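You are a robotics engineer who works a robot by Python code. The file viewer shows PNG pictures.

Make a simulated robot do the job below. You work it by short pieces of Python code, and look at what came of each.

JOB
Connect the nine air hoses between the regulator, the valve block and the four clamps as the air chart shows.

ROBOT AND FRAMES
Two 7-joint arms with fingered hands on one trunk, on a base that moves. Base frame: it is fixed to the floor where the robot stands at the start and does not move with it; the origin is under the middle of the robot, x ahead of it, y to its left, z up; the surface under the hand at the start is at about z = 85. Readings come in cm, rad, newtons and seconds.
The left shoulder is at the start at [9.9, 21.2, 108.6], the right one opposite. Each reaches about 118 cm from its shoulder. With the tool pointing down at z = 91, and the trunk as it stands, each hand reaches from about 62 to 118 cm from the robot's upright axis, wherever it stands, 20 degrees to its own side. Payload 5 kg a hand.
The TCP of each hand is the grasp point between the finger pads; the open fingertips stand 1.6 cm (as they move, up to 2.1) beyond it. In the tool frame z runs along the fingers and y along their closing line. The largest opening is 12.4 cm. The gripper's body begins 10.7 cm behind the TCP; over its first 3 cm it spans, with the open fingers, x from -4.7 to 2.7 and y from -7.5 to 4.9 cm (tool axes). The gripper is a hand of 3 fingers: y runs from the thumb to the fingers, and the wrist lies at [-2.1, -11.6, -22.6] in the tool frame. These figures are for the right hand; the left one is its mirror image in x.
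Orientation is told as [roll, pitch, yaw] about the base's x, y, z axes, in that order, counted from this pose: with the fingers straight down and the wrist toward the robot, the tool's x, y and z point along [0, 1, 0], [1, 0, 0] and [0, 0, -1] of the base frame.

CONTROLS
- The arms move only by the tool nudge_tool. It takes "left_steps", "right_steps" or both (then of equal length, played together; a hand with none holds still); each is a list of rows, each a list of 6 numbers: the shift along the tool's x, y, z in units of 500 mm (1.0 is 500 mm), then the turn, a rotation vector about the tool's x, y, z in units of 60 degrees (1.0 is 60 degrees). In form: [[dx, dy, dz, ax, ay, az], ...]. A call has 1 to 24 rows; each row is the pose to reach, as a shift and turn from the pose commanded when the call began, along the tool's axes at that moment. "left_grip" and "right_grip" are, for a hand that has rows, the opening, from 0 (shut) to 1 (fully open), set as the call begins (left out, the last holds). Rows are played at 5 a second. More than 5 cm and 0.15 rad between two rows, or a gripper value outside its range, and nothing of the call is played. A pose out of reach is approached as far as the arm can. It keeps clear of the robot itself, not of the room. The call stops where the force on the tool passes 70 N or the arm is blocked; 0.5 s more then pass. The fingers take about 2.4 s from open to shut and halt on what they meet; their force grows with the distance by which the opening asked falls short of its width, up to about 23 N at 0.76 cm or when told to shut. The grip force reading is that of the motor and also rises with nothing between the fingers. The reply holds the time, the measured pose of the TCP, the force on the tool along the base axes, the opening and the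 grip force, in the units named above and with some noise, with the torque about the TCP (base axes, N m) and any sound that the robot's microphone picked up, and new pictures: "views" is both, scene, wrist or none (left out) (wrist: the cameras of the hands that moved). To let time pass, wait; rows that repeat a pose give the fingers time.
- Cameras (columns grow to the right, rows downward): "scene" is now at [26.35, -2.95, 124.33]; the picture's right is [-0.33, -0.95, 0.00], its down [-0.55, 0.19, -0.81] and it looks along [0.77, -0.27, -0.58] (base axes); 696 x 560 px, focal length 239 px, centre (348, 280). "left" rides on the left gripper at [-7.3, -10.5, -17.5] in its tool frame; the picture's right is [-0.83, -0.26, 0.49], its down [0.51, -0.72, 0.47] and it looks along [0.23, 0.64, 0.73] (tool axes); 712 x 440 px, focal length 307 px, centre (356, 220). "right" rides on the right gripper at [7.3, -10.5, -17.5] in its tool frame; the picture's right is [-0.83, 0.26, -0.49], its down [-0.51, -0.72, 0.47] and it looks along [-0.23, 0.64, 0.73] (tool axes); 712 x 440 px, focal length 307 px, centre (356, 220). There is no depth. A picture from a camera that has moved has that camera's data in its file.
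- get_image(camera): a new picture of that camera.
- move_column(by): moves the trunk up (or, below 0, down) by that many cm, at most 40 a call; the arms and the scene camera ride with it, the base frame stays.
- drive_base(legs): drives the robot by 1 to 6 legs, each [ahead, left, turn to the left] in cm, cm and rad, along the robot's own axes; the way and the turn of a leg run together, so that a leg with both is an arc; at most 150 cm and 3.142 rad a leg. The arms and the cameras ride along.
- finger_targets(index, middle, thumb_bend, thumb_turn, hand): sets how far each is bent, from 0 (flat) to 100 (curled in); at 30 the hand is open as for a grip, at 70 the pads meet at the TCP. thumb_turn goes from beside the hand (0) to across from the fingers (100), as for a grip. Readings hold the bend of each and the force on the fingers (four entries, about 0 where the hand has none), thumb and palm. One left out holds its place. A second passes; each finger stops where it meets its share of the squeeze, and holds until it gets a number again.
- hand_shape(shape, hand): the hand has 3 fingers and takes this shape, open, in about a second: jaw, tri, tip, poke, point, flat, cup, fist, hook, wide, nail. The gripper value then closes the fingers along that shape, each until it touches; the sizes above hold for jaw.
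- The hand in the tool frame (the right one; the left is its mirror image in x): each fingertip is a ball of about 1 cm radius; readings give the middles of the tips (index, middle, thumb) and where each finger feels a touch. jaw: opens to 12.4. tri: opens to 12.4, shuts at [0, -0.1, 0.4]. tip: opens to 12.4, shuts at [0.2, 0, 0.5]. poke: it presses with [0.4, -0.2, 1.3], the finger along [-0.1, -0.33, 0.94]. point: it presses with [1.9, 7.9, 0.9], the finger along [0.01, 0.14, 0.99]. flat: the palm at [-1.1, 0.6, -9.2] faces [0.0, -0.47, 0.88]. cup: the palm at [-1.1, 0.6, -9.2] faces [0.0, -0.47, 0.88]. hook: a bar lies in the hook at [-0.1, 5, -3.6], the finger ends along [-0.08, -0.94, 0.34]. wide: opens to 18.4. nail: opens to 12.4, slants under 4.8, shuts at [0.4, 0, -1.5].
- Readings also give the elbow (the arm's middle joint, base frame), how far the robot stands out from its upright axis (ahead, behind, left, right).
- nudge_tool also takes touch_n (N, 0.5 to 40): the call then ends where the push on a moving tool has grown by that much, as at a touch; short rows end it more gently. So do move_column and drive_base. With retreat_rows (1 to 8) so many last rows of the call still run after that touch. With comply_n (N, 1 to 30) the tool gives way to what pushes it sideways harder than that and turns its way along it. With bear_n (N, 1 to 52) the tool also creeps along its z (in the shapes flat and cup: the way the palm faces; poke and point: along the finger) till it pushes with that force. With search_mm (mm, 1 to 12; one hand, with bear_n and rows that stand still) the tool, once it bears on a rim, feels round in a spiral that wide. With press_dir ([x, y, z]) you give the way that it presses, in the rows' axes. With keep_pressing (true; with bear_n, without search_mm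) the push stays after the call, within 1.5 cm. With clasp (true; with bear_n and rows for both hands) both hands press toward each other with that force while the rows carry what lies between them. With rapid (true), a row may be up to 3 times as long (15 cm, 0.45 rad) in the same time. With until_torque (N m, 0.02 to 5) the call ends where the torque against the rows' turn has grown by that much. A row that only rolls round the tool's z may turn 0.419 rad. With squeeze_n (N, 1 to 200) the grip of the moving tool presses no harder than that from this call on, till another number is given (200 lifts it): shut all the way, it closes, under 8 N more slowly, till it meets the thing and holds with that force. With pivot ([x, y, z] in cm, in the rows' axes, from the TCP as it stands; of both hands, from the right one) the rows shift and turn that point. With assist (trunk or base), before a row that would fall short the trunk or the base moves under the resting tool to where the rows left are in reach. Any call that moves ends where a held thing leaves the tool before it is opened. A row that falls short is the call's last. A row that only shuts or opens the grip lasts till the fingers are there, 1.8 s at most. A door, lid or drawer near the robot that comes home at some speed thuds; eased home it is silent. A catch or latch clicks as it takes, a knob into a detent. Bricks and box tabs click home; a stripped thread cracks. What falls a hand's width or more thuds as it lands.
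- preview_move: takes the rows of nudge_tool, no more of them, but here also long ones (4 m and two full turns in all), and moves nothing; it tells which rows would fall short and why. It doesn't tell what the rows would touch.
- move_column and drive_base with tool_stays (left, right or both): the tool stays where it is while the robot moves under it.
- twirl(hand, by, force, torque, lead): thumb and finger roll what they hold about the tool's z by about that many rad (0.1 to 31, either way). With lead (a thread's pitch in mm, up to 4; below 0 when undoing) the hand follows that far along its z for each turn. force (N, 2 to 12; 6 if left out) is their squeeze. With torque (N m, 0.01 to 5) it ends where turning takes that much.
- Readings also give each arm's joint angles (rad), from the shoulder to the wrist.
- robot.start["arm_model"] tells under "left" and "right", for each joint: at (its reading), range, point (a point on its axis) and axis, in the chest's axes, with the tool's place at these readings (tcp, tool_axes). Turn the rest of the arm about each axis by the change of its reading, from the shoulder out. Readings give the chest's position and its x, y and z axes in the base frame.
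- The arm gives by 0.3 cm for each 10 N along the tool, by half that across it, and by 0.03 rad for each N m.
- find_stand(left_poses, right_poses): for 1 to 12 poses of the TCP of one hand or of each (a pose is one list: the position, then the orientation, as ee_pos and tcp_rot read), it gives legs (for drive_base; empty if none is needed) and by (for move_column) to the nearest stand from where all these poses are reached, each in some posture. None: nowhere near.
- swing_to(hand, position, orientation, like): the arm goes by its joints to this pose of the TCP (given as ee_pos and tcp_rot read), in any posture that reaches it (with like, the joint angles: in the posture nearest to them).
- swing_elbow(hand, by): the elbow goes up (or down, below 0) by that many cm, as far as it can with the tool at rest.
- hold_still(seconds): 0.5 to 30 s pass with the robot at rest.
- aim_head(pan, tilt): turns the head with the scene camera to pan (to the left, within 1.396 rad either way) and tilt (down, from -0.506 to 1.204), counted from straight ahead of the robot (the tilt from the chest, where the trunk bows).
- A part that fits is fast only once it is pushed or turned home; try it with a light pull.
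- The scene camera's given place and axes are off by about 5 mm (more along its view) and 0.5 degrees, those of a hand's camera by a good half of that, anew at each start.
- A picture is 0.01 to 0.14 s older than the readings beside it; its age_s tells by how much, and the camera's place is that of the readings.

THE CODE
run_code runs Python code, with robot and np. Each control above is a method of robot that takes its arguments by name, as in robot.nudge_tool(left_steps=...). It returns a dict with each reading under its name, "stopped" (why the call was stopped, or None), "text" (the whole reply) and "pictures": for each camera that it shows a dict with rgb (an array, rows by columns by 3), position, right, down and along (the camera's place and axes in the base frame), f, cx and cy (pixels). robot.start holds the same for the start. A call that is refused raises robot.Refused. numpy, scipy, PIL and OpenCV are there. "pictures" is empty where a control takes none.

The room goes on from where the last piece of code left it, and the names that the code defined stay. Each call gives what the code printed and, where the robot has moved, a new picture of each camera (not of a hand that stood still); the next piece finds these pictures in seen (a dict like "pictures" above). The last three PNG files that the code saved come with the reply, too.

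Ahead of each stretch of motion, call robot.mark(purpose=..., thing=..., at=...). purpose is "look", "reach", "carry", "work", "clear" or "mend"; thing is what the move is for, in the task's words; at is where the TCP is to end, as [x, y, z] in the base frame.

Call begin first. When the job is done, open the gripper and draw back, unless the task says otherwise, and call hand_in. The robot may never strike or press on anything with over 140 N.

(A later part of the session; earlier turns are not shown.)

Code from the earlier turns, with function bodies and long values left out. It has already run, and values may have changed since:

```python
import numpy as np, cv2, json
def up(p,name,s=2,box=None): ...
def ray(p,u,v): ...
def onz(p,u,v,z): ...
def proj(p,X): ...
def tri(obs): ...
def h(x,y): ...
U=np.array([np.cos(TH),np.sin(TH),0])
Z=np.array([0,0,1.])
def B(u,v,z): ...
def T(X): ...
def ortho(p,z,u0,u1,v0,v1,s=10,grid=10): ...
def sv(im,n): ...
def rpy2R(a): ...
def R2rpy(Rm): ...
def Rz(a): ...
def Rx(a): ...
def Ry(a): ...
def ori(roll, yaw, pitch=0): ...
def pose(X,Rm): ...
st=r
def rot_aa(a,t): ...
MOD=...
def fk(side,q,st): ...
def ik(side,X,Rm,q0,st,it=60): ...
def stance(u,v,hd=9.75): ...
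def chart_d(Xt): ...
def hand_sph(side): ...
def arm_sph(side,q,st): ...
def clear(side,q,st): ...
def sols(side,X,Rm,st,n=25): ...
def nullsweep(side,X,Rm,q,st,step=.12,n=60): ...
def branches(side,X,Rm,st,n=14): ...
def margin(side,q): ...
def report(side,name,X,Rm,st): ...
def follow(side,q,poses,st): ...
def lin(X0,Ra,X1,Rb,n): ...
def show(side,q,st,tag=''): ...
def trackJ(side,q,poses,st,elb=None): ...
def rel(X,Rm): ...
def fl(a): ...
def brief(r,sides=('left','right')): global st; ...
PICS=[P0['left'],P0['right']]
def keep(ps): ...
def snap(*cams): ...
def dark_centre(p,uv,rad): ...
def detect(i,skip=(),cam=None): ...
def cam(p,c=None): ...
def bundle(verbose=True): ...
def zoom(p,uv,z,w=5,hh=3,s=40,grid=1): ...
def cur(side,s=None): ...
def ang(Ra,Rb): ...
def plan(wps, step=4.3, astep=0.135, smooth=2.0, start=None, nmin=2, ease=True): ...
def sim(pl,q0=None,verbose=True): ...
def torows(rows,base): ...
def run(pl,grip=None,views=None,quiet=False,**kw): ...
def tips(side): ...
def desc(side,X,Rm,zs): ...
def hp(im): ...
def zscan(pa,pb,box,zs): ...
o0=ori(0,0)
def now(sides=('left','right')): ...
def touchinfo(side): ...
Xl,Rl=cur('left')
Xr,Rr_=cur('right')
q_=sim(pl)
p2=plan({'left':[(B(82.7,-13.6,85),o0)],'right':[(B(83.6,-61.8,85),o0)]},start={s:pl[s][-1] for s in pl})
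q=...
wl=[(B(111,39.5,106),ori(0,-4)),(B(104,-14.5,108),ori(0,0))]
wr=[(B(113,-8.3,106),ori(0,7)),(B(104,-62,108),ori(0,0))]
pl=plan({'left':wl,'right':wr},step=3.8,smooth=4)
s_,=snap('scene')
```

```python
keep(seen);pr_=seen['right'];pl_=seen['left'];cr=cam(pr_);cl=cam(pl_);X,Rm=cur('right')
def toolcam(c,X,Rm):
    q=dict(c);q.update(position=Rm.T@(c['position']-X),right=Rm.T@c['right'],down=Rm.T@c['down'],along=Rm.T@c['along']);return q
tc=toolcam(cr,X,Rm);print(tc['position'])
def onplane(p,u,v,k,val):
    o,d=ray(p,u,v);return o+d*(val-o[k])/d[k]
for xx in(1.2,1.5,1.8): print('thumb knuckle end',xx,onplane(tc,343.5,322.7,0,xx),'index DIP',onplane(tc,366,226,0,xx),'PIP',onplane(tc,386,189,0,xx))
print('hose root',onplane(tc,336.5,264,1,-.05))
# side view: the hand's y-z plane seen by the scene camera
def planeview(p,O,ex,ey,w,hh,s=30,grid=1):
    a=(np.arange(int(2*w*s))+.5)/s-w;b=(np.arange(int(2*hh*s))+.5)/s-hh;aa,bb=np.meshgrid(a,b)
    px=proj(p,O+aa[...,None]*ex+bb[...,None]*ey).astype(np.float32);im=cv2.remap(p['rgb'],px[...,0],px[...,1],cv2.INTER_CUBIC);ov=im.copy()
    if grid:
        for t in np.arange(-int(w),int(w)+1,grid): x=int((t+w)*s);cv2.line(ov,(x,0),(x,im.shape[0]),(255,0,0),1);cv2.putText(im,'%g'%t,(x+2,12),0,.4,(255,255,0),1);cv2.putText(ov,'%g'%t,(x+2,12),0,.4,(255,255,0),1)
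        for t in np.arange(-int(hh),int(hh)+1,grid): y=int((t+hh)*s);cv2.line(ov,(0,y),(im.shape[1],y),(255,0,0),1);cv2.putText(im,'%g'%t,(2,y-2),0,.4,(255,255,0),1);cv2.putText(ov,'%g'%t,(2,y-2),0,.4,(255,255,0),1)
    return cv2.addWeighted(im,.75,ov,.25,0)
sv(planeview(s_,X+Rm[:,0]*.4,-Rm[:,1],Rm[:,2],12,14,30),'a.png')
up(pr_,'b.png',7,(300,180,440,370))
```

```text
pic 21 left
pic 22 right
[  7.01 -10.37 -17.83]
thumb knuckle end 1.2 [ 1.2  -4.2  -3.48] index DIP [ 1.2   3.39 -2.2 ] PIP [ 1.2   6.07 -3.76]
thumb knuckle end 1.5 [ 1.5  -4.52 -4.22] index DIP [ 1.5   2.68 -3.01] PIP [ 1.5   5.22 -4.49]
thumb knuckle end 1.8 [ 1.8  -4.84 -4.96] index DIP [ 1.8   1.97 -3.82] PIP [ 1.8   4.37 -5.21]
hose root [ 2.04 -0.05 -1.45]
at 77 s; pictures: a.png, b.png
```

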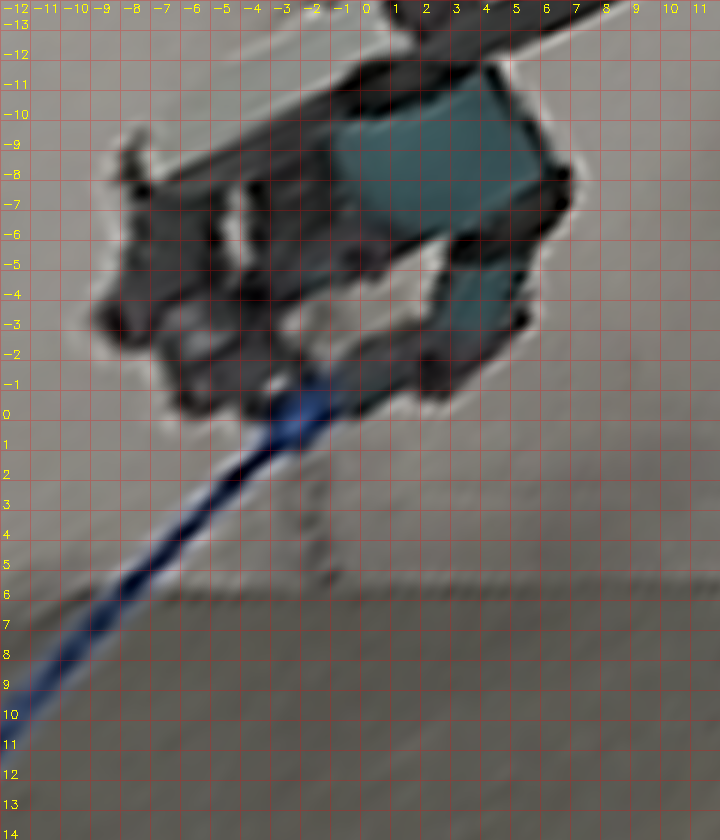

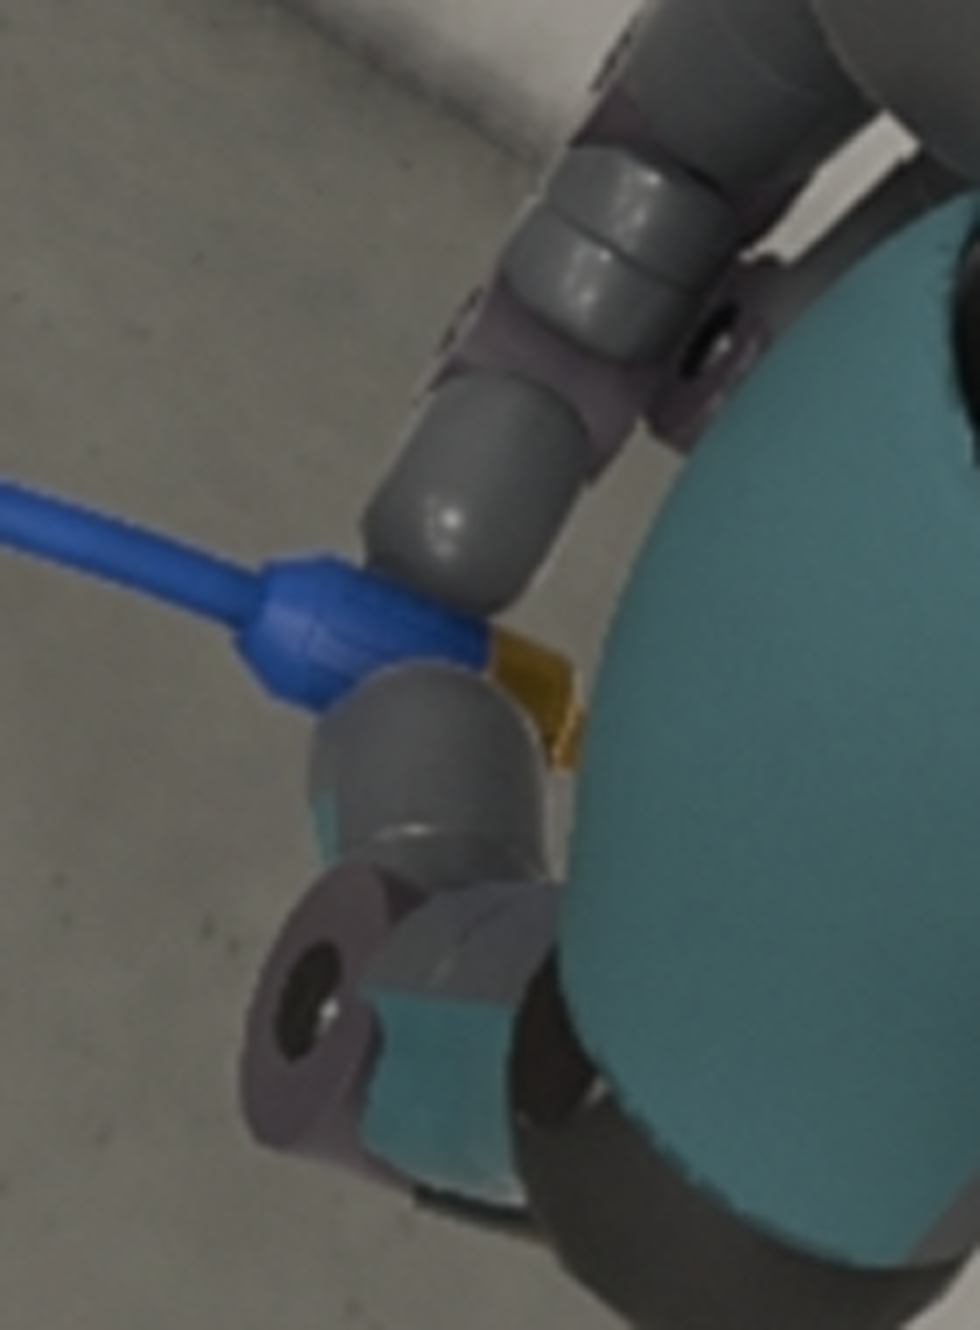

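```python
wl=[(B(85,-19,105),o0),(B(82.8,-19.2,88),o0)]
wr=[(B(86,-67,105),o0),(B(84.1,-68.0,88),o0)]
pl=plan({'left':wl,'right':wr},step=3.6,smooth=4);sim(pl)
robot.mark(purpose="carry", thing="blue hose behind the board", at=fl(B(82.8,-19.2,85)))
r=run(pl)
s_,pl_,pr_=snap('scene','left','right');sv(ortho(s_,85.6,58,100,-82,5,14),'a.png')
```

```text
sim left 15 rows bad 0 minclr [ 8.1  3.8 62.9] low 102.9 mg 0.46 dq 0.07 q [ 1.72  0.17 -2.11  1.93  0.67 -1.34  2.08] elb [ 78.  21. 132.]
sim right 15 rows bad 0 minclr [49.7 55.6 12.4] low 102.9 mg 0.34 dq 0.08 q [ 1.85  1.53 -2.23  1.71  1.17 -0.39  0.45] elb [ 35. -74. 134.]
  arm-arm 27.5
EXTRA ['left_touch: [[-0.33, 0.4, -0.88], -, [-0.33, -0.89, -1.23]]', 'right_touch: [[0.17, 0.67, -0.95], -, [0.21, -0.69, -1.05]]', "left joints allow a turn about the tool's z of: [1.571, -1.396]", "right joints allow a turn about the tool's z of: [0.0, 0.0]"]
l t=80.3 tcp [ 82.65 -19.15  87.91] F [ 0.   1.2 -0.6] gap 0.53 grip 10.4 q [ 1.62  0.22 -2.01  1.93  0.62 -1.41  1.99] clr [ 8.3  3.5 62.7]
r t=80.3 tcp [ 84.22 -67.83  88.08] F [0.7 0.1 0.7] gap 0.67 grip 9.9 q [ 1.87  1.53 -2.24  1.71  1.17 -0.39  0.46] clr [52.9 57.7 12.5]
pic 23 left
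pic 24 right
at 80 s; pictures: scene, right, left, a.png
```

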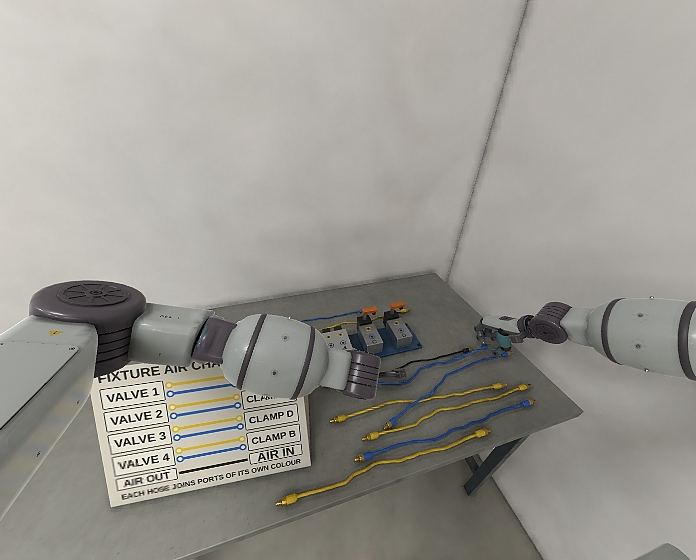

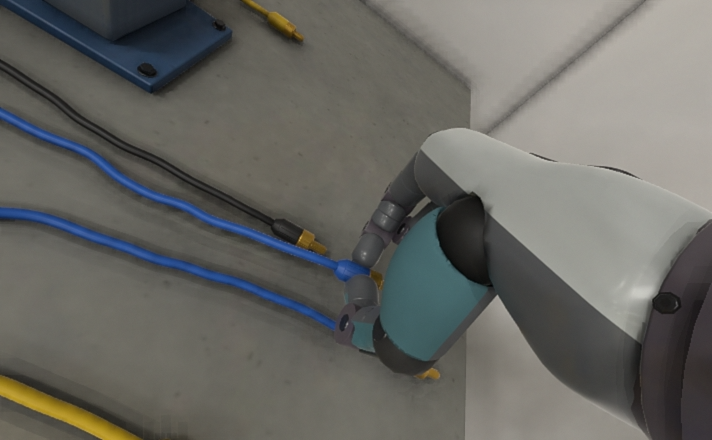

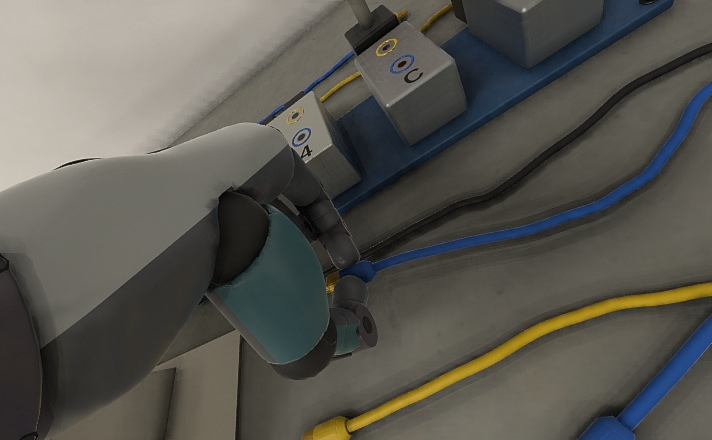

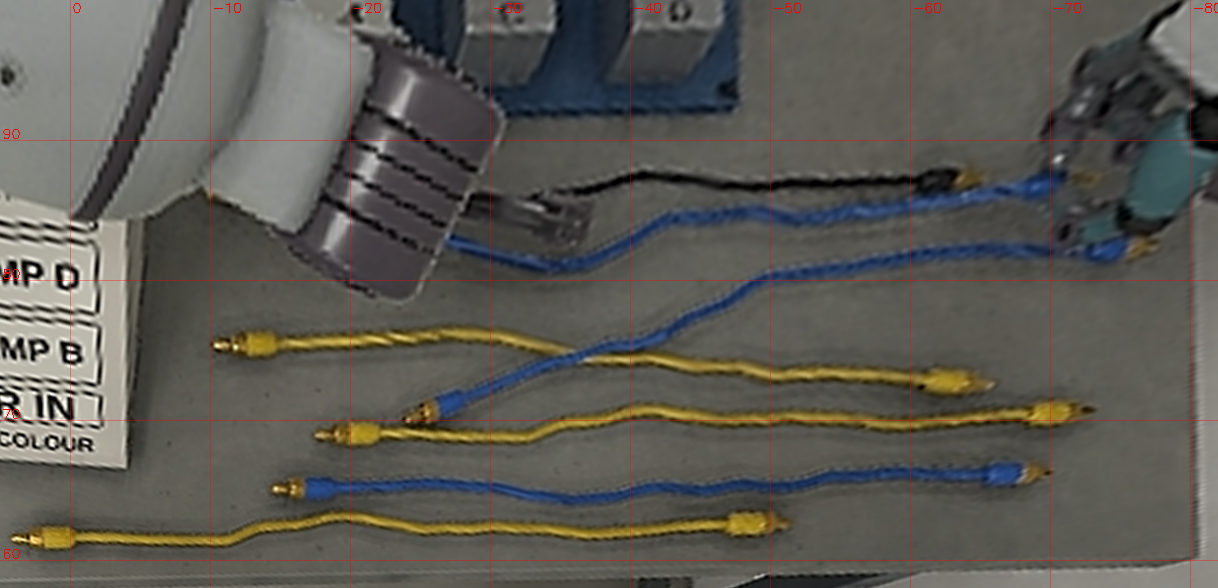

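```python
zl=[86.8,85.8,85.3,85.05,84.9];zr=[87,86.1,85.6,85.4,85.3]
r=run({'left':desc('left',B(82.7,-19.1,0),o0,zl),'right':desc('right',B(84.2,-68,0),o0,zr)},touch_n=3)
Xl,Rl=cur('left');Xr,Rr_=cur('right')
robot.mark(purpose="clear", thing="blue hose behind the board", at=fl(Xl+Z*5))
r=run({'left':[(Xl,Rl)],'right':[(Xr,Rr_)]},grip={'left':.21,'right':.21})
oB1=ori(0,22)
pl=plan({'left':[(Xl+Z*5,o0),(B(72.3,-29.9,89.5)+oB1[:,0]*.4,oB1)],'right':[(Xr+Z*6,o0),(B(92,-60,104),o0)]},step=3,smooth=2);sim(pl)
robot.mark(purpose="reach", thing="blue hose lying across a yellow one", at=fl(pl['left'][-1][0]))
r=run(pl)
pl_,pr_=snap('left','right');sv(ortho(cam(pl_),85.4,64,90,-45,-15,30,1),'a.png')
```

```text
EXTRA ['left_touch: [[-0.33, 0.41, -1.03], -, [-0.43, -0.9, -1.17]]', 'right_touch: [[0.27, 0.66, -0.92], -, [0.05, -0.69, -1.11]]', "left joints allow a turn about the tool's z of: [1.571, -1.396]", "right joints allow a turn about the tool's z of: [0.0, 0.0]"]
l t=82.2 tcp [ 82.89 -19.3   84.95] F [ 0.7  0.2 -0.6] gap 0.53 grip 9.8 q [ 1.59  0.21 -2.04  1.89  0.58 -1.38  2.  ] clr [ 8.3  2.3 62.8]
r t=82.2 tcp [ 84.22 -68.13  85.23] F [ 0.5 -0.4  1.1] gap 0.67 grip 10.4 q [ 1.74  1.49 -2.17  1.67  1.12 -0.32  0.52] clr [53.  57.4 12.8]
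EXTRA ['left_mean force: [-0.25, 0.46, 0.31]', 'right_mean force: [0.37, -0.1, -0.03]', "left joints allow a turn about the tool's z of: [1.571, -1.396]", "right joints allow a turn about the tool's z of: [0.0, 0.0]"]
l t=83.4 tcp [ 82.88 -19.3   84.94] F [ 0.1 -0.2  0.4] gap 2.71 grip 0.0 q [ 1.59  0.21 -2.04  1.89  0.58 -1.38  2.  ] clr [ 8.3  2.3 62.8]
r t=83.4 tcp [ 84.21 -68.11  85.25] F [-0.3 -0.2 -0.1] gap 2.6 grip 0.1 q [ 1.74  1.5  -2.17  1.67  1.12 -0.32  0.52] clr [53.1 57.4 12.8]
sim left 10 rows bad 0 minclr [ 8.2  2.5 49.2] low 100.4 mg 0.16 dq 0.08 q [ 1.49 -0.09 -1.89  1.84  0.78 -1.85  2.38] elb [ 76.   8. 122.]
sim right 10 rows bad 0 minclr [45.4 53.9 12.5] low 100.9 mg 0.40 dq 0.07 q [ 1.96  1.47 -1.98  1.82  1.23 -0.76  0.51] elb [ 39. -73. 136.]
  arm-arm 19.3
EXTRA ["left joints allow a turn about the tool's z of: [2.269, -0.698]", "right joints allow a turn about the tool's z of: [2.618, -3.142]"]
l t=85.9 tcp [ 71.91 -29.26  89.5 ] F [ 0.4  0.3 -0.1] gap 2.69 grip 0.1 q [ 1.41 -0.06 -1.83  1.85  0.7  -1.91  2.31] clr [18.9  4.9 49.5]
r t=85.9 tcp [ 91.94 -59.84 103.86] F [ 0.1 -0.8 -0.4] gap 2.6 grip 0.0 q [ 1.9   1.47 -1.92  1.82  1.22 -0.76  0.51] clr [45.2 53.6 13.1]
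pic 25 left
pic 26 right
at 86 s; pictures: scene, right, left, a.png
```

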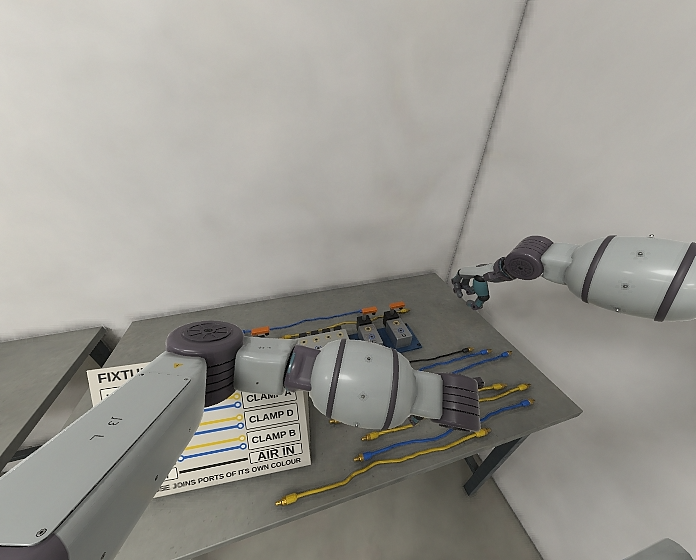

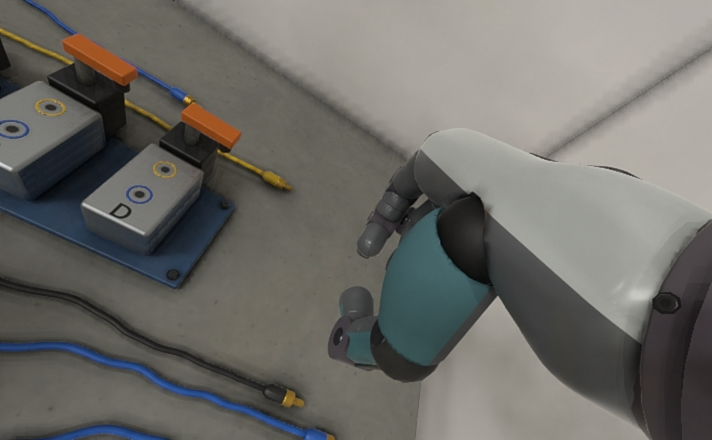

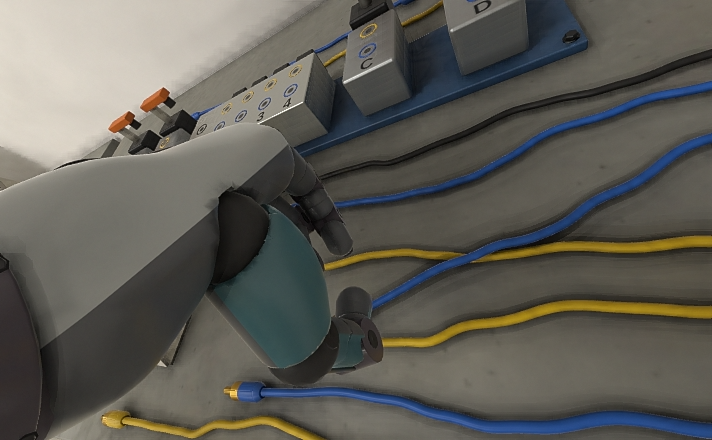

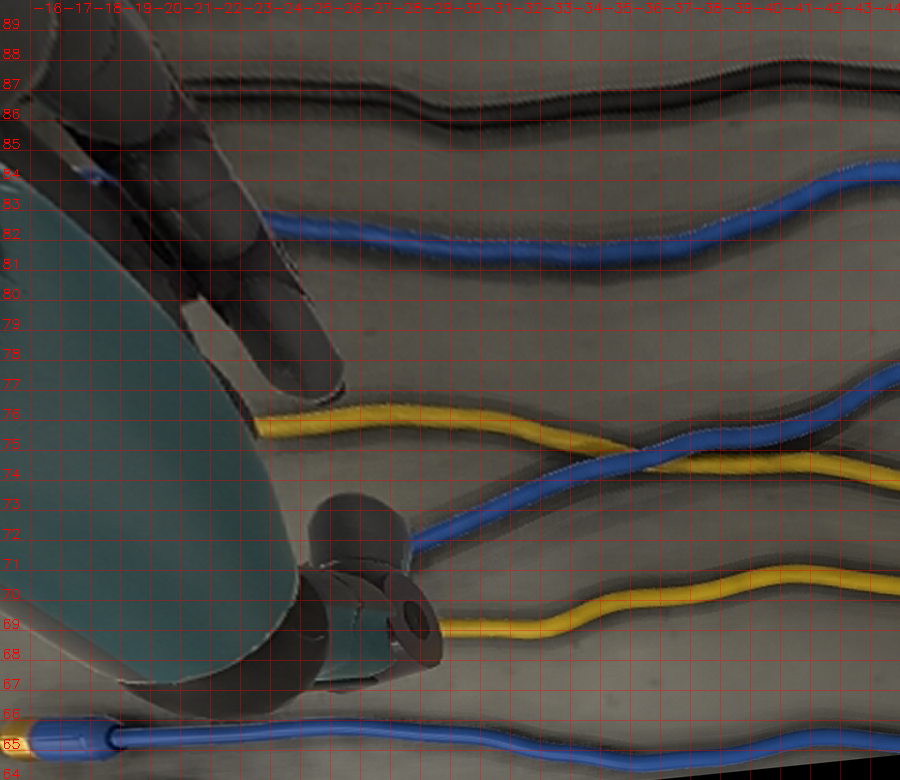

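```python
X,Rm=cur('left');q=np.array(st['left_joint angles']);Xf,Rf,_,_=fk('left',q,st);print(T(Xf)-T(X))
for qq in nullsweep('left',Xf,Rf,q,st)[::2]: show('left',qq,st)
```

```text
[ 0.04  0.1  -0.08]
 q [ 2.   -0.37 -2.27  1.85  1.22 -1.32  2.71] clr [18.9 18.8 49.5] mg 0.03 elb [ 74.  -4. 144.]
 q [ 1.88 -0.28 -2.2   1.85  1.13 -1.46  2.65] clr [18.9 15.9 49.5] mg 0.12 elb [ 76.  -0. 139.]
 q [ 1.77 -0.21 -2.11  1.85  1.03 -1.59  2.58] clr [18.9 13.3 49.5] mg 0.19 elb [ 77.   3. 134.]
 q [ 1.65 -0.15 -2.02  1.85  0.93 -1.71  2.5 ] clr [18.9 10.7 49.5] mg 0.26 elb [ 77.   6. 129.]
 q [ 1.53 -0.1  -1.93  1.85  0.82 -1.81  2.41] clr [18.9  7.9 49.5] mg 0.19 elb [ 76.   8. 124.]
 q [ 1.41 -0.06 -1.83  1.85  0.7  -1.91  2.31] clr [18.9  4.9 49.5] mg 0.10 elb [ 75.  10. 119.]
 q [ 1.29 -0.03 -1.74  1.85  0.57 -1.98  2.2 ] clr [18.9  4.3 49.5] mg 0.03 elb [ 73.  11. 114.]
at 86 s; pictures: none, as the robot has not moved
```

```python
Xg=B(72.6,-29.9,0)+oB1[:,0]*.4
robot.mark(purpose="reach", thing="blue hose lying across a yellow one", at=fl(Xg+Z*84.8))
r=robot.swing_elbow(hand='left',by=15);brief(r,['left'])
r=run({'left':desc('left',Xg,oB1,[88.5,87.2,86,85.3,85.0,84.8,84.7])},grip={'left':.14},touch_n=3);tips('left')
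Xl,Rl=cur('left')
r=run({'left':[(Xl,Rl)]*4},grip={'left':0},bear_n=2,squeeze_n=5);tips('left')
```

```text
l t=87.4 tcp [ 71.91 -29.26  89.46] F [ 0.3  0.1 -0.2] gap 2.69 grip 0.1 q [ 1.72 -0.18 -2.08  1.85  0.99 -1.64  2.55] clr [19.  12.3 49.5]
EXTRA ["left joints allow a turn about the tool's z of: [3.491, -0.698]"]
l t=90.1 tcp [ 72.53 -29.51  84.78] F [-0.5 -1.1 -0.3] gap 1.75 grip 0.0 q [ 1.49 -0.11 -1.98  1.77  0.77 -1.76  2.41] clr [19.6  6.4 49.1]
left tips [-0.56  1.87 -1.42] [-0.32 -2.07 -1.62] world [ 74.48 -29.33  86.2 ] [ 70.74 -30.59  86.4 ] ff [0.0, 0.0, 0.1, 0.0, 0.0, 0.0]
EXTRA ['left_mean force: [0.19, -0.42, 1.36]', 'right_mean force: [-0.15, -0.08, -0.07]', "left joints allow a turn about the tool's z of: [3.491, -0.698]"]
l t=92.2 tcp [ 72.51 -29.66  84.77] F [-0.6 -0.8  1.6] gap 0.03 grip 5.0 q [ 1.49 -0.11 -1.99  1.77  0.77 -1.76  2.42] clr [19.6  6.4 49.1]
left tips [-0.61  0.86 -1.29] [-0.26 -1.15 -1.44] world [ 73.54 -29.91  86.06] [ 71.55 -30.33  86.21] ff [0.2, 0.0, 0.1, 0.0, 0.0, 0.1]
at 92 s; pictures: scene, left
```

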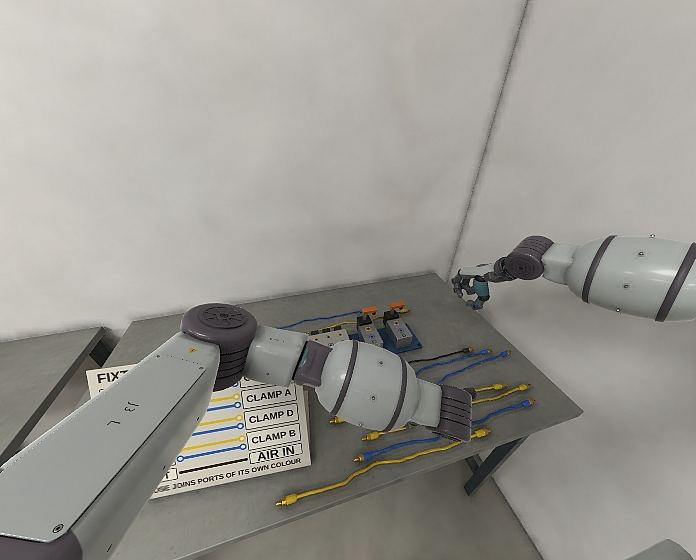

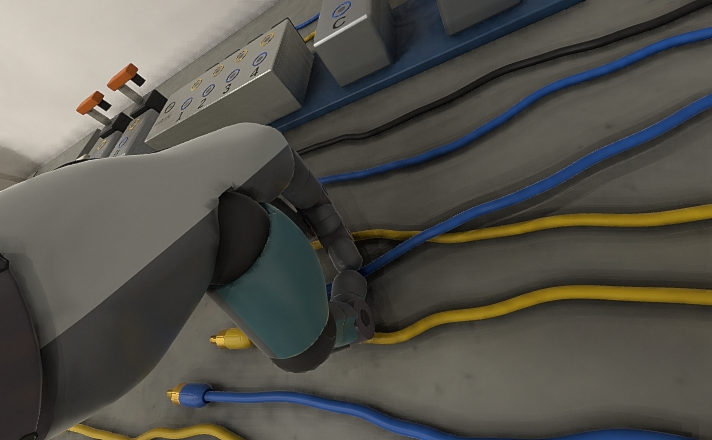

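```python
Xl,Rl=cur('left');o2=ori(0,3)
pl=plan({'left':[(Xl+Z*2.5,Rl),(B(79,-28.3,87.3),o2),(B(79,-28.2,85.1),o2)]},step=1.3,smooth=2);sim(pl)
robot.mark(purpose="carry", thing="blue hose lying across a yellow one", at=fl(pl['left'][-1][0]))
r=run(pl);tips('left')
pl_,=snap('left');sv(ortho(cam(pl_),85.4,68,90,-55,-15,30,1),'a.png')
```

```text
sim left 11 rows bad 0 minclr [17.7  4.7 49. ] low 100.0 mg 0.23 dq 0.06 q [ 1.59 -0.01 -2.04  1.79  0.68 -1.47  2.12] elb [ 77.  12. 126.]
  arm-arm 20.8
EXTRA ["left joints allow a turn about the tool's z of: [1.745, -1.222]"]
l t=94.7 tcp [ 78.89 -28.11  85.06] F [-0.1  0.   1.4] gap 0.03 grip 5.2 q [ 1.44  0.05 -1.9   1.79  0.56 -1.56  1.98] clr [17.7  3.8 53.4]
left tips [-0.61  0.86 -1.29] [-0.26 -1.15 -1.44] world [ 79.79 -28.67  86.35] [ 77.76 -28.43  86.5 ] ff [0.0, 0.0, 0.0, 0.0, 0.0, 0.0]
pic 27 left
at 95 s; pictures: scene, left, a.png
```

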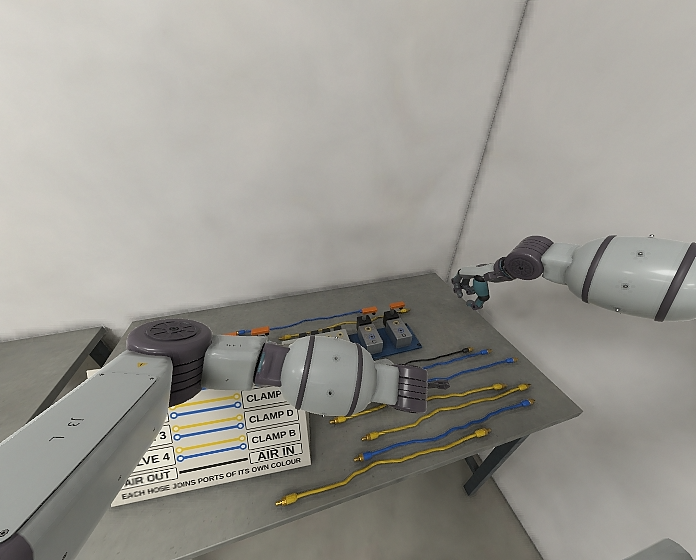

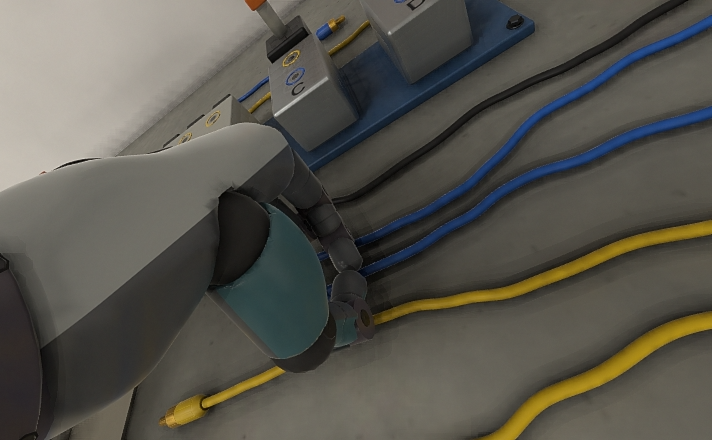

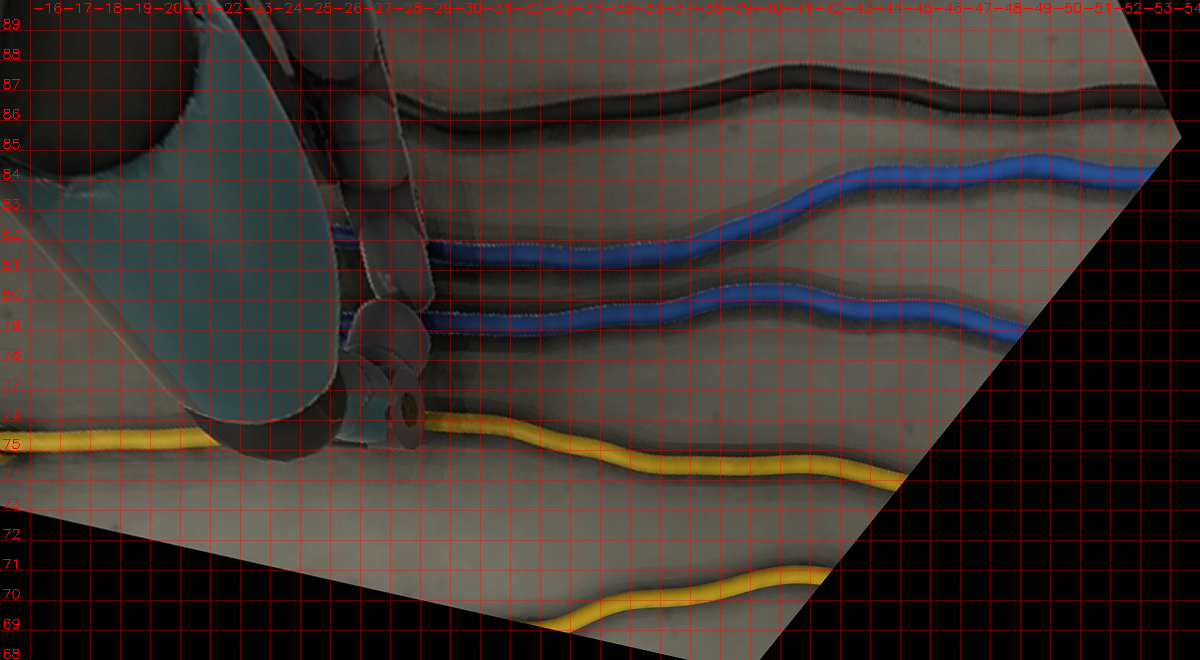

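```python
LOG=[]
_run=run
def run(pl,grip=None,views=None,quiet=False,**kw):
    s0=st;r=_run(pl,grip,views,quiet,**kw);LOG.append((s0,pl,r));return r
def brief(r,sides=('left','right')):
    global st
    st=r
    if r.get('stopped'): print('STOPPED:',r['stopped'])
    known=set(robot.start.keys())
    ex=[l for l in r['text'].split('\n') if l.split(':')[0] not in known and 'joints allow' not in l and not l.startswith('stopped') and ('_' not in l.split(':')[0] or l.split('_')[0] in sides)]
    if ex: print('  >',ex)
    for s in sides:
        q=np.array(r[s+'_joint angles'])
        print(s[0],'t=%.1f'%r['time'],'tcp',T(r[s+'_ee_pos']),'F',np.round(T(np.array(r[s+'_wrist_force'])),1),'gap',r[s+'_finger_gap'],'grip',r[s+'_grip_force'],'q',q,'clr',np.round(clear(s,q,r),1))
def hand_sph(side):
    s=1 if side=='right' else -1
    H=[(.5,1.5,-1.4,.95),(.5,2.9,-2.8,1.1),(.5,5.2,-4.5,1.2),(.5,5.3,-6.5,1.2),(.5,5,-9,2),(-2,5,-9,2),(-2,4,-4,1.3),(-1.3,-.4,-5.6,1),
       (.3,-1.7,-1.7,.95),(.1,-4.1,-3.3,1.4),(0,-4.7,-5.5,1.4),(0,-4,-9,2.6),(-1,-4,-12,3.5),(-1,1.5,-12,3.5),(-2.1,-6,-15.5,3.3),(-2.1,-8.3,-18.2,3.3),(-2.1,-11.6,-22.6,4.5),(7.3,-10.5,-17.5,2.2),(3,-9.5,-17.8,1)]
    H=np.array(H,float);H[:,0]*=s;return H
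DR=dict(k=.12,m=.8)
def drift(s,q,st,dt=.2):
    rg=MOD[s]['rg'];p,Rc,J,A=fk(s,q,st);nv=np.linalg.svd(np.r_[np.cross(A,p-J).T/30,A.T])[2][-1]
    g=-np.clip(DR['m']-(rg[:,1]-q),0,9)+np.clip(DR['m']-(q-rg[:,0]),0,9);g[5]=0
    return q+nv*(nv@g)*DR['k']*dt*DR.get('on',1)
def sim(pl,q0=None,verbose=True,st_=None):
    res={};S_=st_ or st
    for s,rows in pl.items():
        q=np.array(S_[s+'_joint angles']) if not q0 or s not in q0 else q0[s];cl=[];mg=[];bad=0;qs=[];dq=0;low=1e9
        prev=fk(s,q,S_)[:2]
        for X,Rm in rows:
            qp=q;q=drift(s,q,S_)
            for Xi,Ri in lin(prev[0],prev[1],X,Rm,2): q,ok=ik(s,Xi,Ri,q,S_)
            prev=(X,Rm);bad+=not ok;cl.append(clear(s,q,S_));mg.append(margin(s,q));qs.append(q);dq=max(dq,np.abs(q-qp).max())
            C,Rr=arm_sph(s,q,S_);Ct=T(C[16:]);m=Ct[:,0]+Rr[16:]>60
            if m.any(): low=min(low,(Ct[m,2]-Rr[16:][m]).min())
        res[s]=qs
        if verbose: print('sim',s,len(rows),'rows bad',bad,'minclr',np.round(np.min(cl,0),1),'low %.1f mg %.2f dq %.2f'%(low,min(mg),dq),'q',q,'elb',T(fk(s,q,S_)[2][3]).round())
    if verbose:
        d=1e9
        for i in range(len(next(iter(res.values())))):
            a=[arm_sph(s,res[s][i] if s in res else (q0[s] if q0 and s in q0 else np.array(S_[s+'_joint angles'])),S_) for s in('left','right')]
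            d=min(d,(np.linalg.norm(a[0][0][:,None]-a[1][0][None],axis=2)-a[0][1][:,None]-a[1][1][None]).min())
        print('  arm-arm %.1f'%d)
    out=dict(q0 or {});out.update({s:v[-1] for s,v in res.items()});return out
Xl,Rl=cur('left')
robot.mark(purpose="clear", thing="blue hose lying across a yellow one", at=fl(Xl+Z*20))
r=run({'left':[(Xl,Rl)]},grip={'left':.14})
wl=[(Xl+Z*10,o0),(B(100,-18,108),o0),(B(114,13.5,106),o0),(B(116,14.2,90),o0)]
wr=[(B(96,-57,105),o0),(B(106,-50,106),o0),(B(115,-36,103),o0),(B(116,-35,90),o0)]
pl=plan({'left':wl,'right':wr},step=4.4,smooth=3);q_=sim(pl)
sim(plan({'left':[(B(116,14.2,84.7),o0)],'right':[(B(116,-35,84.7),o0)]},step=.5,start={s:pl[s][-1] for s in pl}),q_)
```

```text
> ['left_mean force: [-0.1, 0.23, -0.23]']
l t=95.8 tcp [ 78.91 -28.1   85.1 ] F [0.5 0.4 0.2] gap 1.68 grip 0.1 q [ 1.44  0.05 -1.9   1.79  0.56 -1.56  1.98] clr [18.1  3.8 53.8]
sim left 23 rows bad 0 minclr [12.9  2.1 53.9] low 101.2 mg 0.40 dq 0.07 q [ 1.54  0.63 -1.71  1.31  0.89 -0.83  1.01] elb [ 70.  41. 126.]
sim right 23 rows bad 0 minclr [30.2 33.3 13. ] low 105.3 mg 0.65 dq 0.04 q [ 1.63  0.73 -1.88  1.28  1.05 -0.67  0.9 ] elb [ 68. -56. 130.]
  arm-arm 14.3
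sim left 13 rows bad 0 minclr [16.5 -1.2 96.7] low 100.0 mg 0.84 dq 0.01 q [ 1.48  0.59 -1.72  1.24  0.85 -0.76  1.03] elb [ 71.  40. 124.]
sim right 13 rows bad 0 minclr [30.5 32.5 31. ] low 100.0 mg 0.69 dq 0.01 q [ 1.56  0.69 -1.87  1.2   1.01 -0.61  0.92] elb [ 69. -54. 127.]
  arm-arm 30.2
at 96 s; pictures: scene, left
```

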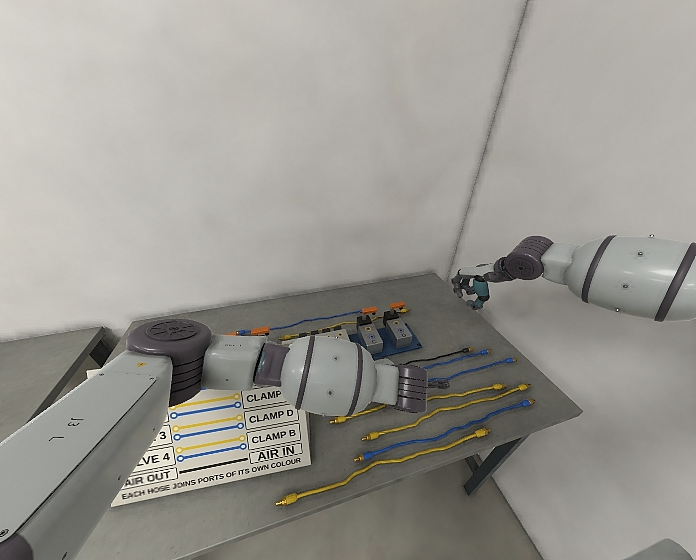

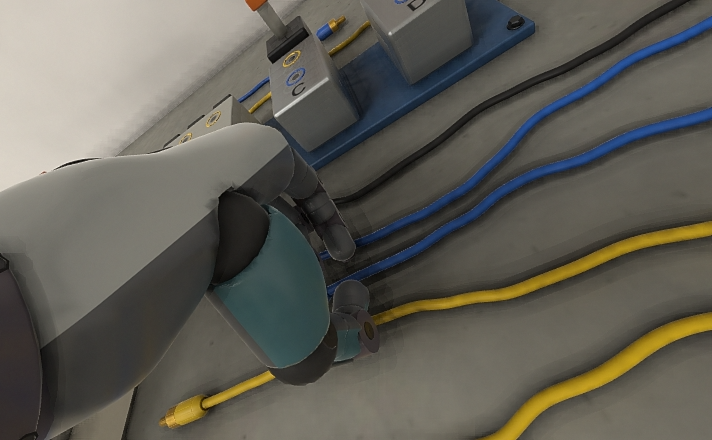

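```python
from scipy.optimize import minimize
PROF={'nip':[(0,.22),(.15,.31),(1.35,.31)],'col':[(1.35,.62),(1.45,.71),(2.27,.71)],'slv':[(2.27,.75),(4.03,.75),(4.5,.48)],'hose':[(4.5,.33),(6,.33)]}
TT=np.linspace(0,2*np.pi,24,endpoint=False)
SG=3.0  # pinch point, from the tip
def hulls(c,G,a):
    e1=np.cross(a,[.3,.5,.8]);e1/=np.linalg.norm(e1);e2=np.cross(a,e1);ring=np.cos(TT)[:,None]*e1+np.sin(TT)[:,None]*e2;out={}
    for k,pf in PROF.items():
        P=np.vstack([G+a*(SG-s)+r_*ring for s,r_ in pf]);out[k]=cv2.convexHull(proj(c,P).astype(np.float32))[:,0]
    order=['nip','col','slv','hose']
    if (c['position']-G)@a>0: order=order[::-1]
    return [(k,out[k]) for k in order]
def colmaps(rgb,col):
    f=rgb.astype(np.float32)+4;Rr,G,Bl=f[...,0],f[...,1],f[...,2];sg=lambda x:np.clip(x+.5,0,1)
    warm=sg(((Rr+G)/2/Bl-1.55)/.6)
    if col=='b': return sg((Bl/Rr-1.75)/1.0)*sg((Bl/G-1.2)/.2),warm
    if col=='k': return sg((52-f.max(2))/25),warm
    ye=sg((G/Rr-.765)/.1);return warm*(.35+.65*ye),warm*(1-.65*ye)
def fitplug(pics,G0,a0,col,mode='table',pen=.3,prior=None):
    K=4;D=[]
    for p in pics:
        c=cam(p);ce=proj(c,G0);rad=int(4.8*c['f']/((G0-c['position'])@c['along'])*max(1,np.linalg.norm(G0-c['position'])/((G0-c['position'])@c['along'])))+3
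        x0,y0=int(ce[0])-rad,int(ce[1])-rad;K_=max(2,min(6,int(200/rad)))
        M=np.array([[1/K_,0,x0],[0,1/K_,y0]]);n=2*rad*K_
        im=cv2.warpAffine(p['rgb'],M,(n,n),flags=cv2.INTER_CUBIC|cv2.WARP_INVERSE_MAP,borderValue=(110,110,110))
        ms,mb=colmaps(im,col);D.append((c,x0,y0,K_,im,ms-pen,mb-pen,rad))
    e1=np.cross(Z if abs(a0[2])<.8 else U,a0);e1/=np.linalg.norm(e1);e2=np.cross(a0,e1)
    def par(x):
        if mode=='table': a=a0+e1*x[2]/3;return G0+a0*x[0]+e1*x[1],a/np.linalg.norm(a)
        a=a0+e1*x[2]/3+e2*x[4]/3;return G0+a0*x[0]+e1*x[1]+e2*x[3],a/np.linalg.norm(a)
    def cost(x):
        G,a=par(x);s=0
        for c,x0,y0,K_,im,ms,mb,rad in D:
            L_=np.zeros(ms.shape,np.uint8)
            for k,hl in hulls(c,G,a): cv2.fillConvexPoly(L_,np.round((hl-[x0,y0])*K_*16).astype(np.int32),1 if k in('nip','col') else 2,cv2.LINE_8,4)
            s-=(mb[L_==1].sum()+ms[L_==2].sum())/(K_*rad/4.8)**2
        return s+(prior(G,a) if prior else 0)
    nd=3 if mode=='table' else 5;best=None
    starts=[np.zeros(nd)]
    if mode=='table':
        g=[np.array([i,j,k]) for i in(-1,-.5,0,.5,1) for j in(-1,-.5,0,.5,1) for k in(-.7,0,.7)];starts=[min(g,key=cost)]
    x=starts[0]
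    for sc in(.3,.1):
        s=minimize(cost,x,method='Nelder-Mead',options=dict(initial_simplex=np.vstack([x,x+np.eye(nd)*sc]),xatol=.005,fatol=.001,maxfev=500));x=s.x
    G,a=par(x);ims=[]
    for c,x0,y0,K_,im,ms,mb,rad in D:
        k=330/im.shape[0];im=cv2.resize(im,(330,330),interpolation=cv2.INTER_AREA if k<1 else cv2.INTER_CUBIC)
        for n_,hl in hulls(c,G,a): cv2.polylines(im,[np.round((((hl-[x0,y0])*K_+.5)*k-.5)*16).astype(np.int32)],True,(255,40,40),1,cv2.LINE_AA,4)
        ims.append(im)
    return G,a,np.hstack(ims),-s.fun
def adir(deg): return B(np.cos(np.radians(deg)),np.sin(np.radians(deg)),0)   # 90: tip to the left
def adeg(a): t=T(a);return np.degrees(np.arctan2(t[1],t[0]))
ZP=85.75
ims=[]
for i,G,d,col in[(17,(115.9,13.8),90,'b'),(20,(109,-1.1),90,'y'),(21,(116,-34.6),-90,'b'),(22,(116,-34.6),-90,'b'),(22,(111.3,-49.7),-90,'y'),(26,(111.3,-49.7),-90,'y'),(24,(87,-62),-90,'k'),(26,(87,-62),-90,'k')]:
    G,a,im,sc=fitplug([PICS[i]],B(*G,ZP),adir(d),col);print(i,T(G),'%.1f'%adeg(a),'%.1f'%sc);ims.append(im)
sv(np.vstack([np.hstack(ims[:4]),np.hstack(ims[4:])]),'a.png')
```

```text
17 [115.73  15.82  85.75] 87.0 1.8
20 [108.97  -1.17  85.75] 93.2 3.0
21 [115.89 -33.37  85.75] -90.9 2.8
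22 [116.   -33.24  85.75] -91.0 2.5
22 [111.52 -50.03  85.75] -86.4 2.8
26 [111.48 -49.76  85.75] -86.4 2.8
24 [ 86.76 -62.29  85.75] -88.1 3.1
26 [ 86.84 -62.28  85.75] -89.5 2.0
at 96 s; pictures: a.png
```

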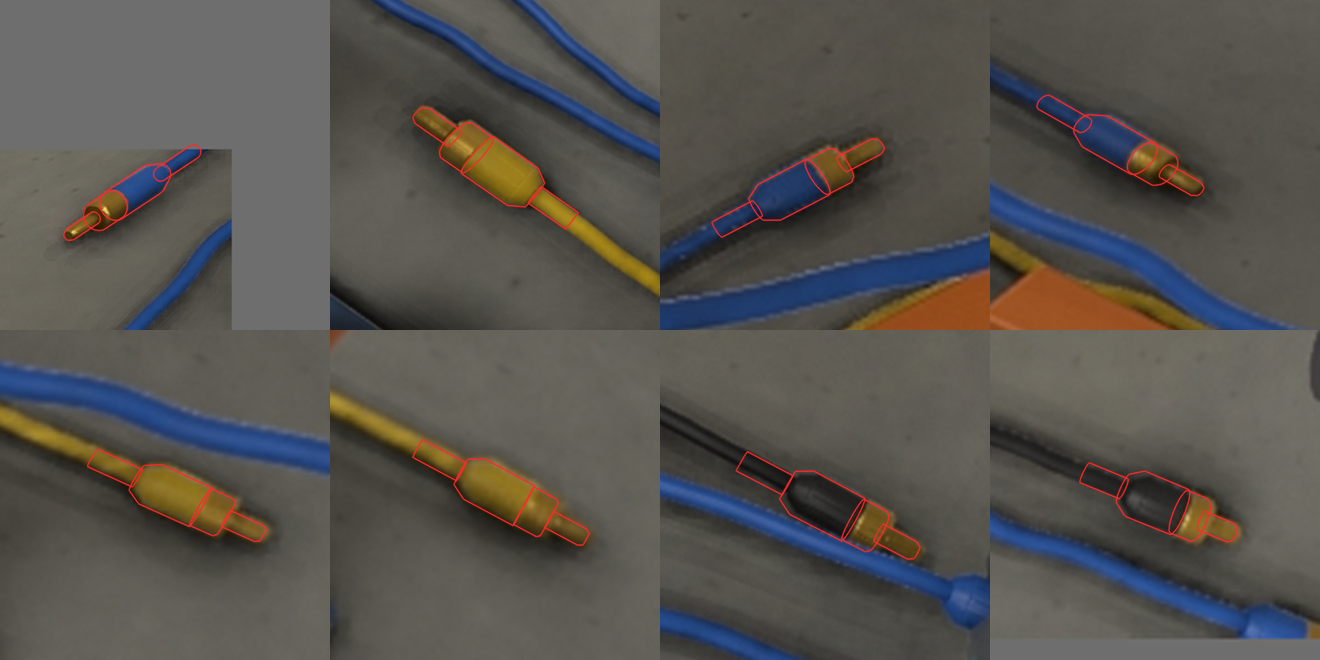

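```python
Xl,Rl=cur('left')
wl=[(Xl+Z*11,o0),(B(100,-18,109),o0),(B(112,16,106),o0),(B(114.5,16.2,99),o0)]
wr=[(B(95,-58,105),o0),(B(104,-51,106),o0),(B(113,-36,103),o0),(B(115.5,-33.7,95),o0)]
pl=plan({'left':wl,'right':wr},step=4.4,smooth=3);q_=sim(pl)
robot.mark(purpose="reach", thing="second blue hose behind the board", at=fl(wl[-1][0]))
r=run(pl,grip={'left':.21,'right':.21})
X,Rm=cur('left');q=np.array(st['left_joint angles']);Xf,Rf,_,_=fk('left',q,st)
for qq in nullsweep('left',Xf,Rf,q,st)[:10:2]: show('left',qq,st)
pl_,pr_=snap('left','right')
GL,aL,i1,s1=fitplug([pl_],B(115.7,15.8,ZP),adir(87),'b');GR,aR,i2,s2=fitplug([pr_],B(115.95,-33.3,ZP),adir(-91),'b');print(T(GL),adeg(aL),s1,T(GR),adeg(aR),s2);sv(np.hstack([i1,i2]),'a.png')
```

```text
sim left 22 rows bad 0 minclr [13.3  4.  53.9] low 101.2 mg 0.39 dq 0.07 q [ 1.64  0.72 -1.68  1.45  0.96 -0.93  0.97] elb [ 69.  45. 131.]
sim right 22 rows bad 0 minclr [28.9 33.4 13. ] low 110.3 mg 0.65 dq 0.05 q [ 1.7   0.75 -1.87  1.36  1.06 -0.74  0.91] elb [ 68. -56. 133.]
  arm-arm 14.6
l t=101.4 tcp [114.64  16.12  98.97] F [-0.5 -0.8 -0.2] gap 2.66 grip 0.0 q [ 1.65  0.72 -1.7   1.44  0.97 -0.92  0.98] clr [17.1  7.7 98.6]
r t=101.4 tcp [115.47 -33.95  95.17] F [-0.7 -0.3 -0.1] gap 2.6 grip 0.1 q [ 1.72  0.75 -1.9   1.35  1.07 -0.72  0.92] clr [29.1 33.6 30. ]
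 q [ 2.12  0.47 -2.55  1.44  1.25 -0.47  1.32] clr [17.1 14.2 98.6] mg 0.01 elb [ 73.  36. 149.]
 q [ 2.05  0.55 -2.39  1.44  1.2  -0.57  1.25] clr [17.1 13.2 98.6] mg 0.17 elb [ 72.  39. 145.]
 q [ 1.96  0.61 -2.22  1.44  1.14 -0.67  1.18] clr [17.1 12.1 98.6] mg 0.34 elb [ 71.  41. 142.]
 q [ 1.86  0.66 -2.05  1.44  1.09 -0.76  1.11] clr [17.1 10.7 98.6] mg 0.51 elb [ 70.  43. 138.]
 q [ 1.76  0.7  -1.88  1.44  1.03 -0.84  1.04] clr [17.1  9.2 98.6] mg 0.69 elb [ 70.  44. 135.]
pic 28 left
pic 29 right
[115.89  15.73  85.75] 87.62609171180118 3.067802667617798 [115.95 -33.29  85.75] -90.75637528022658 3.2768709659576416
at 101 s; pictures: scene, right, left, a.png
```

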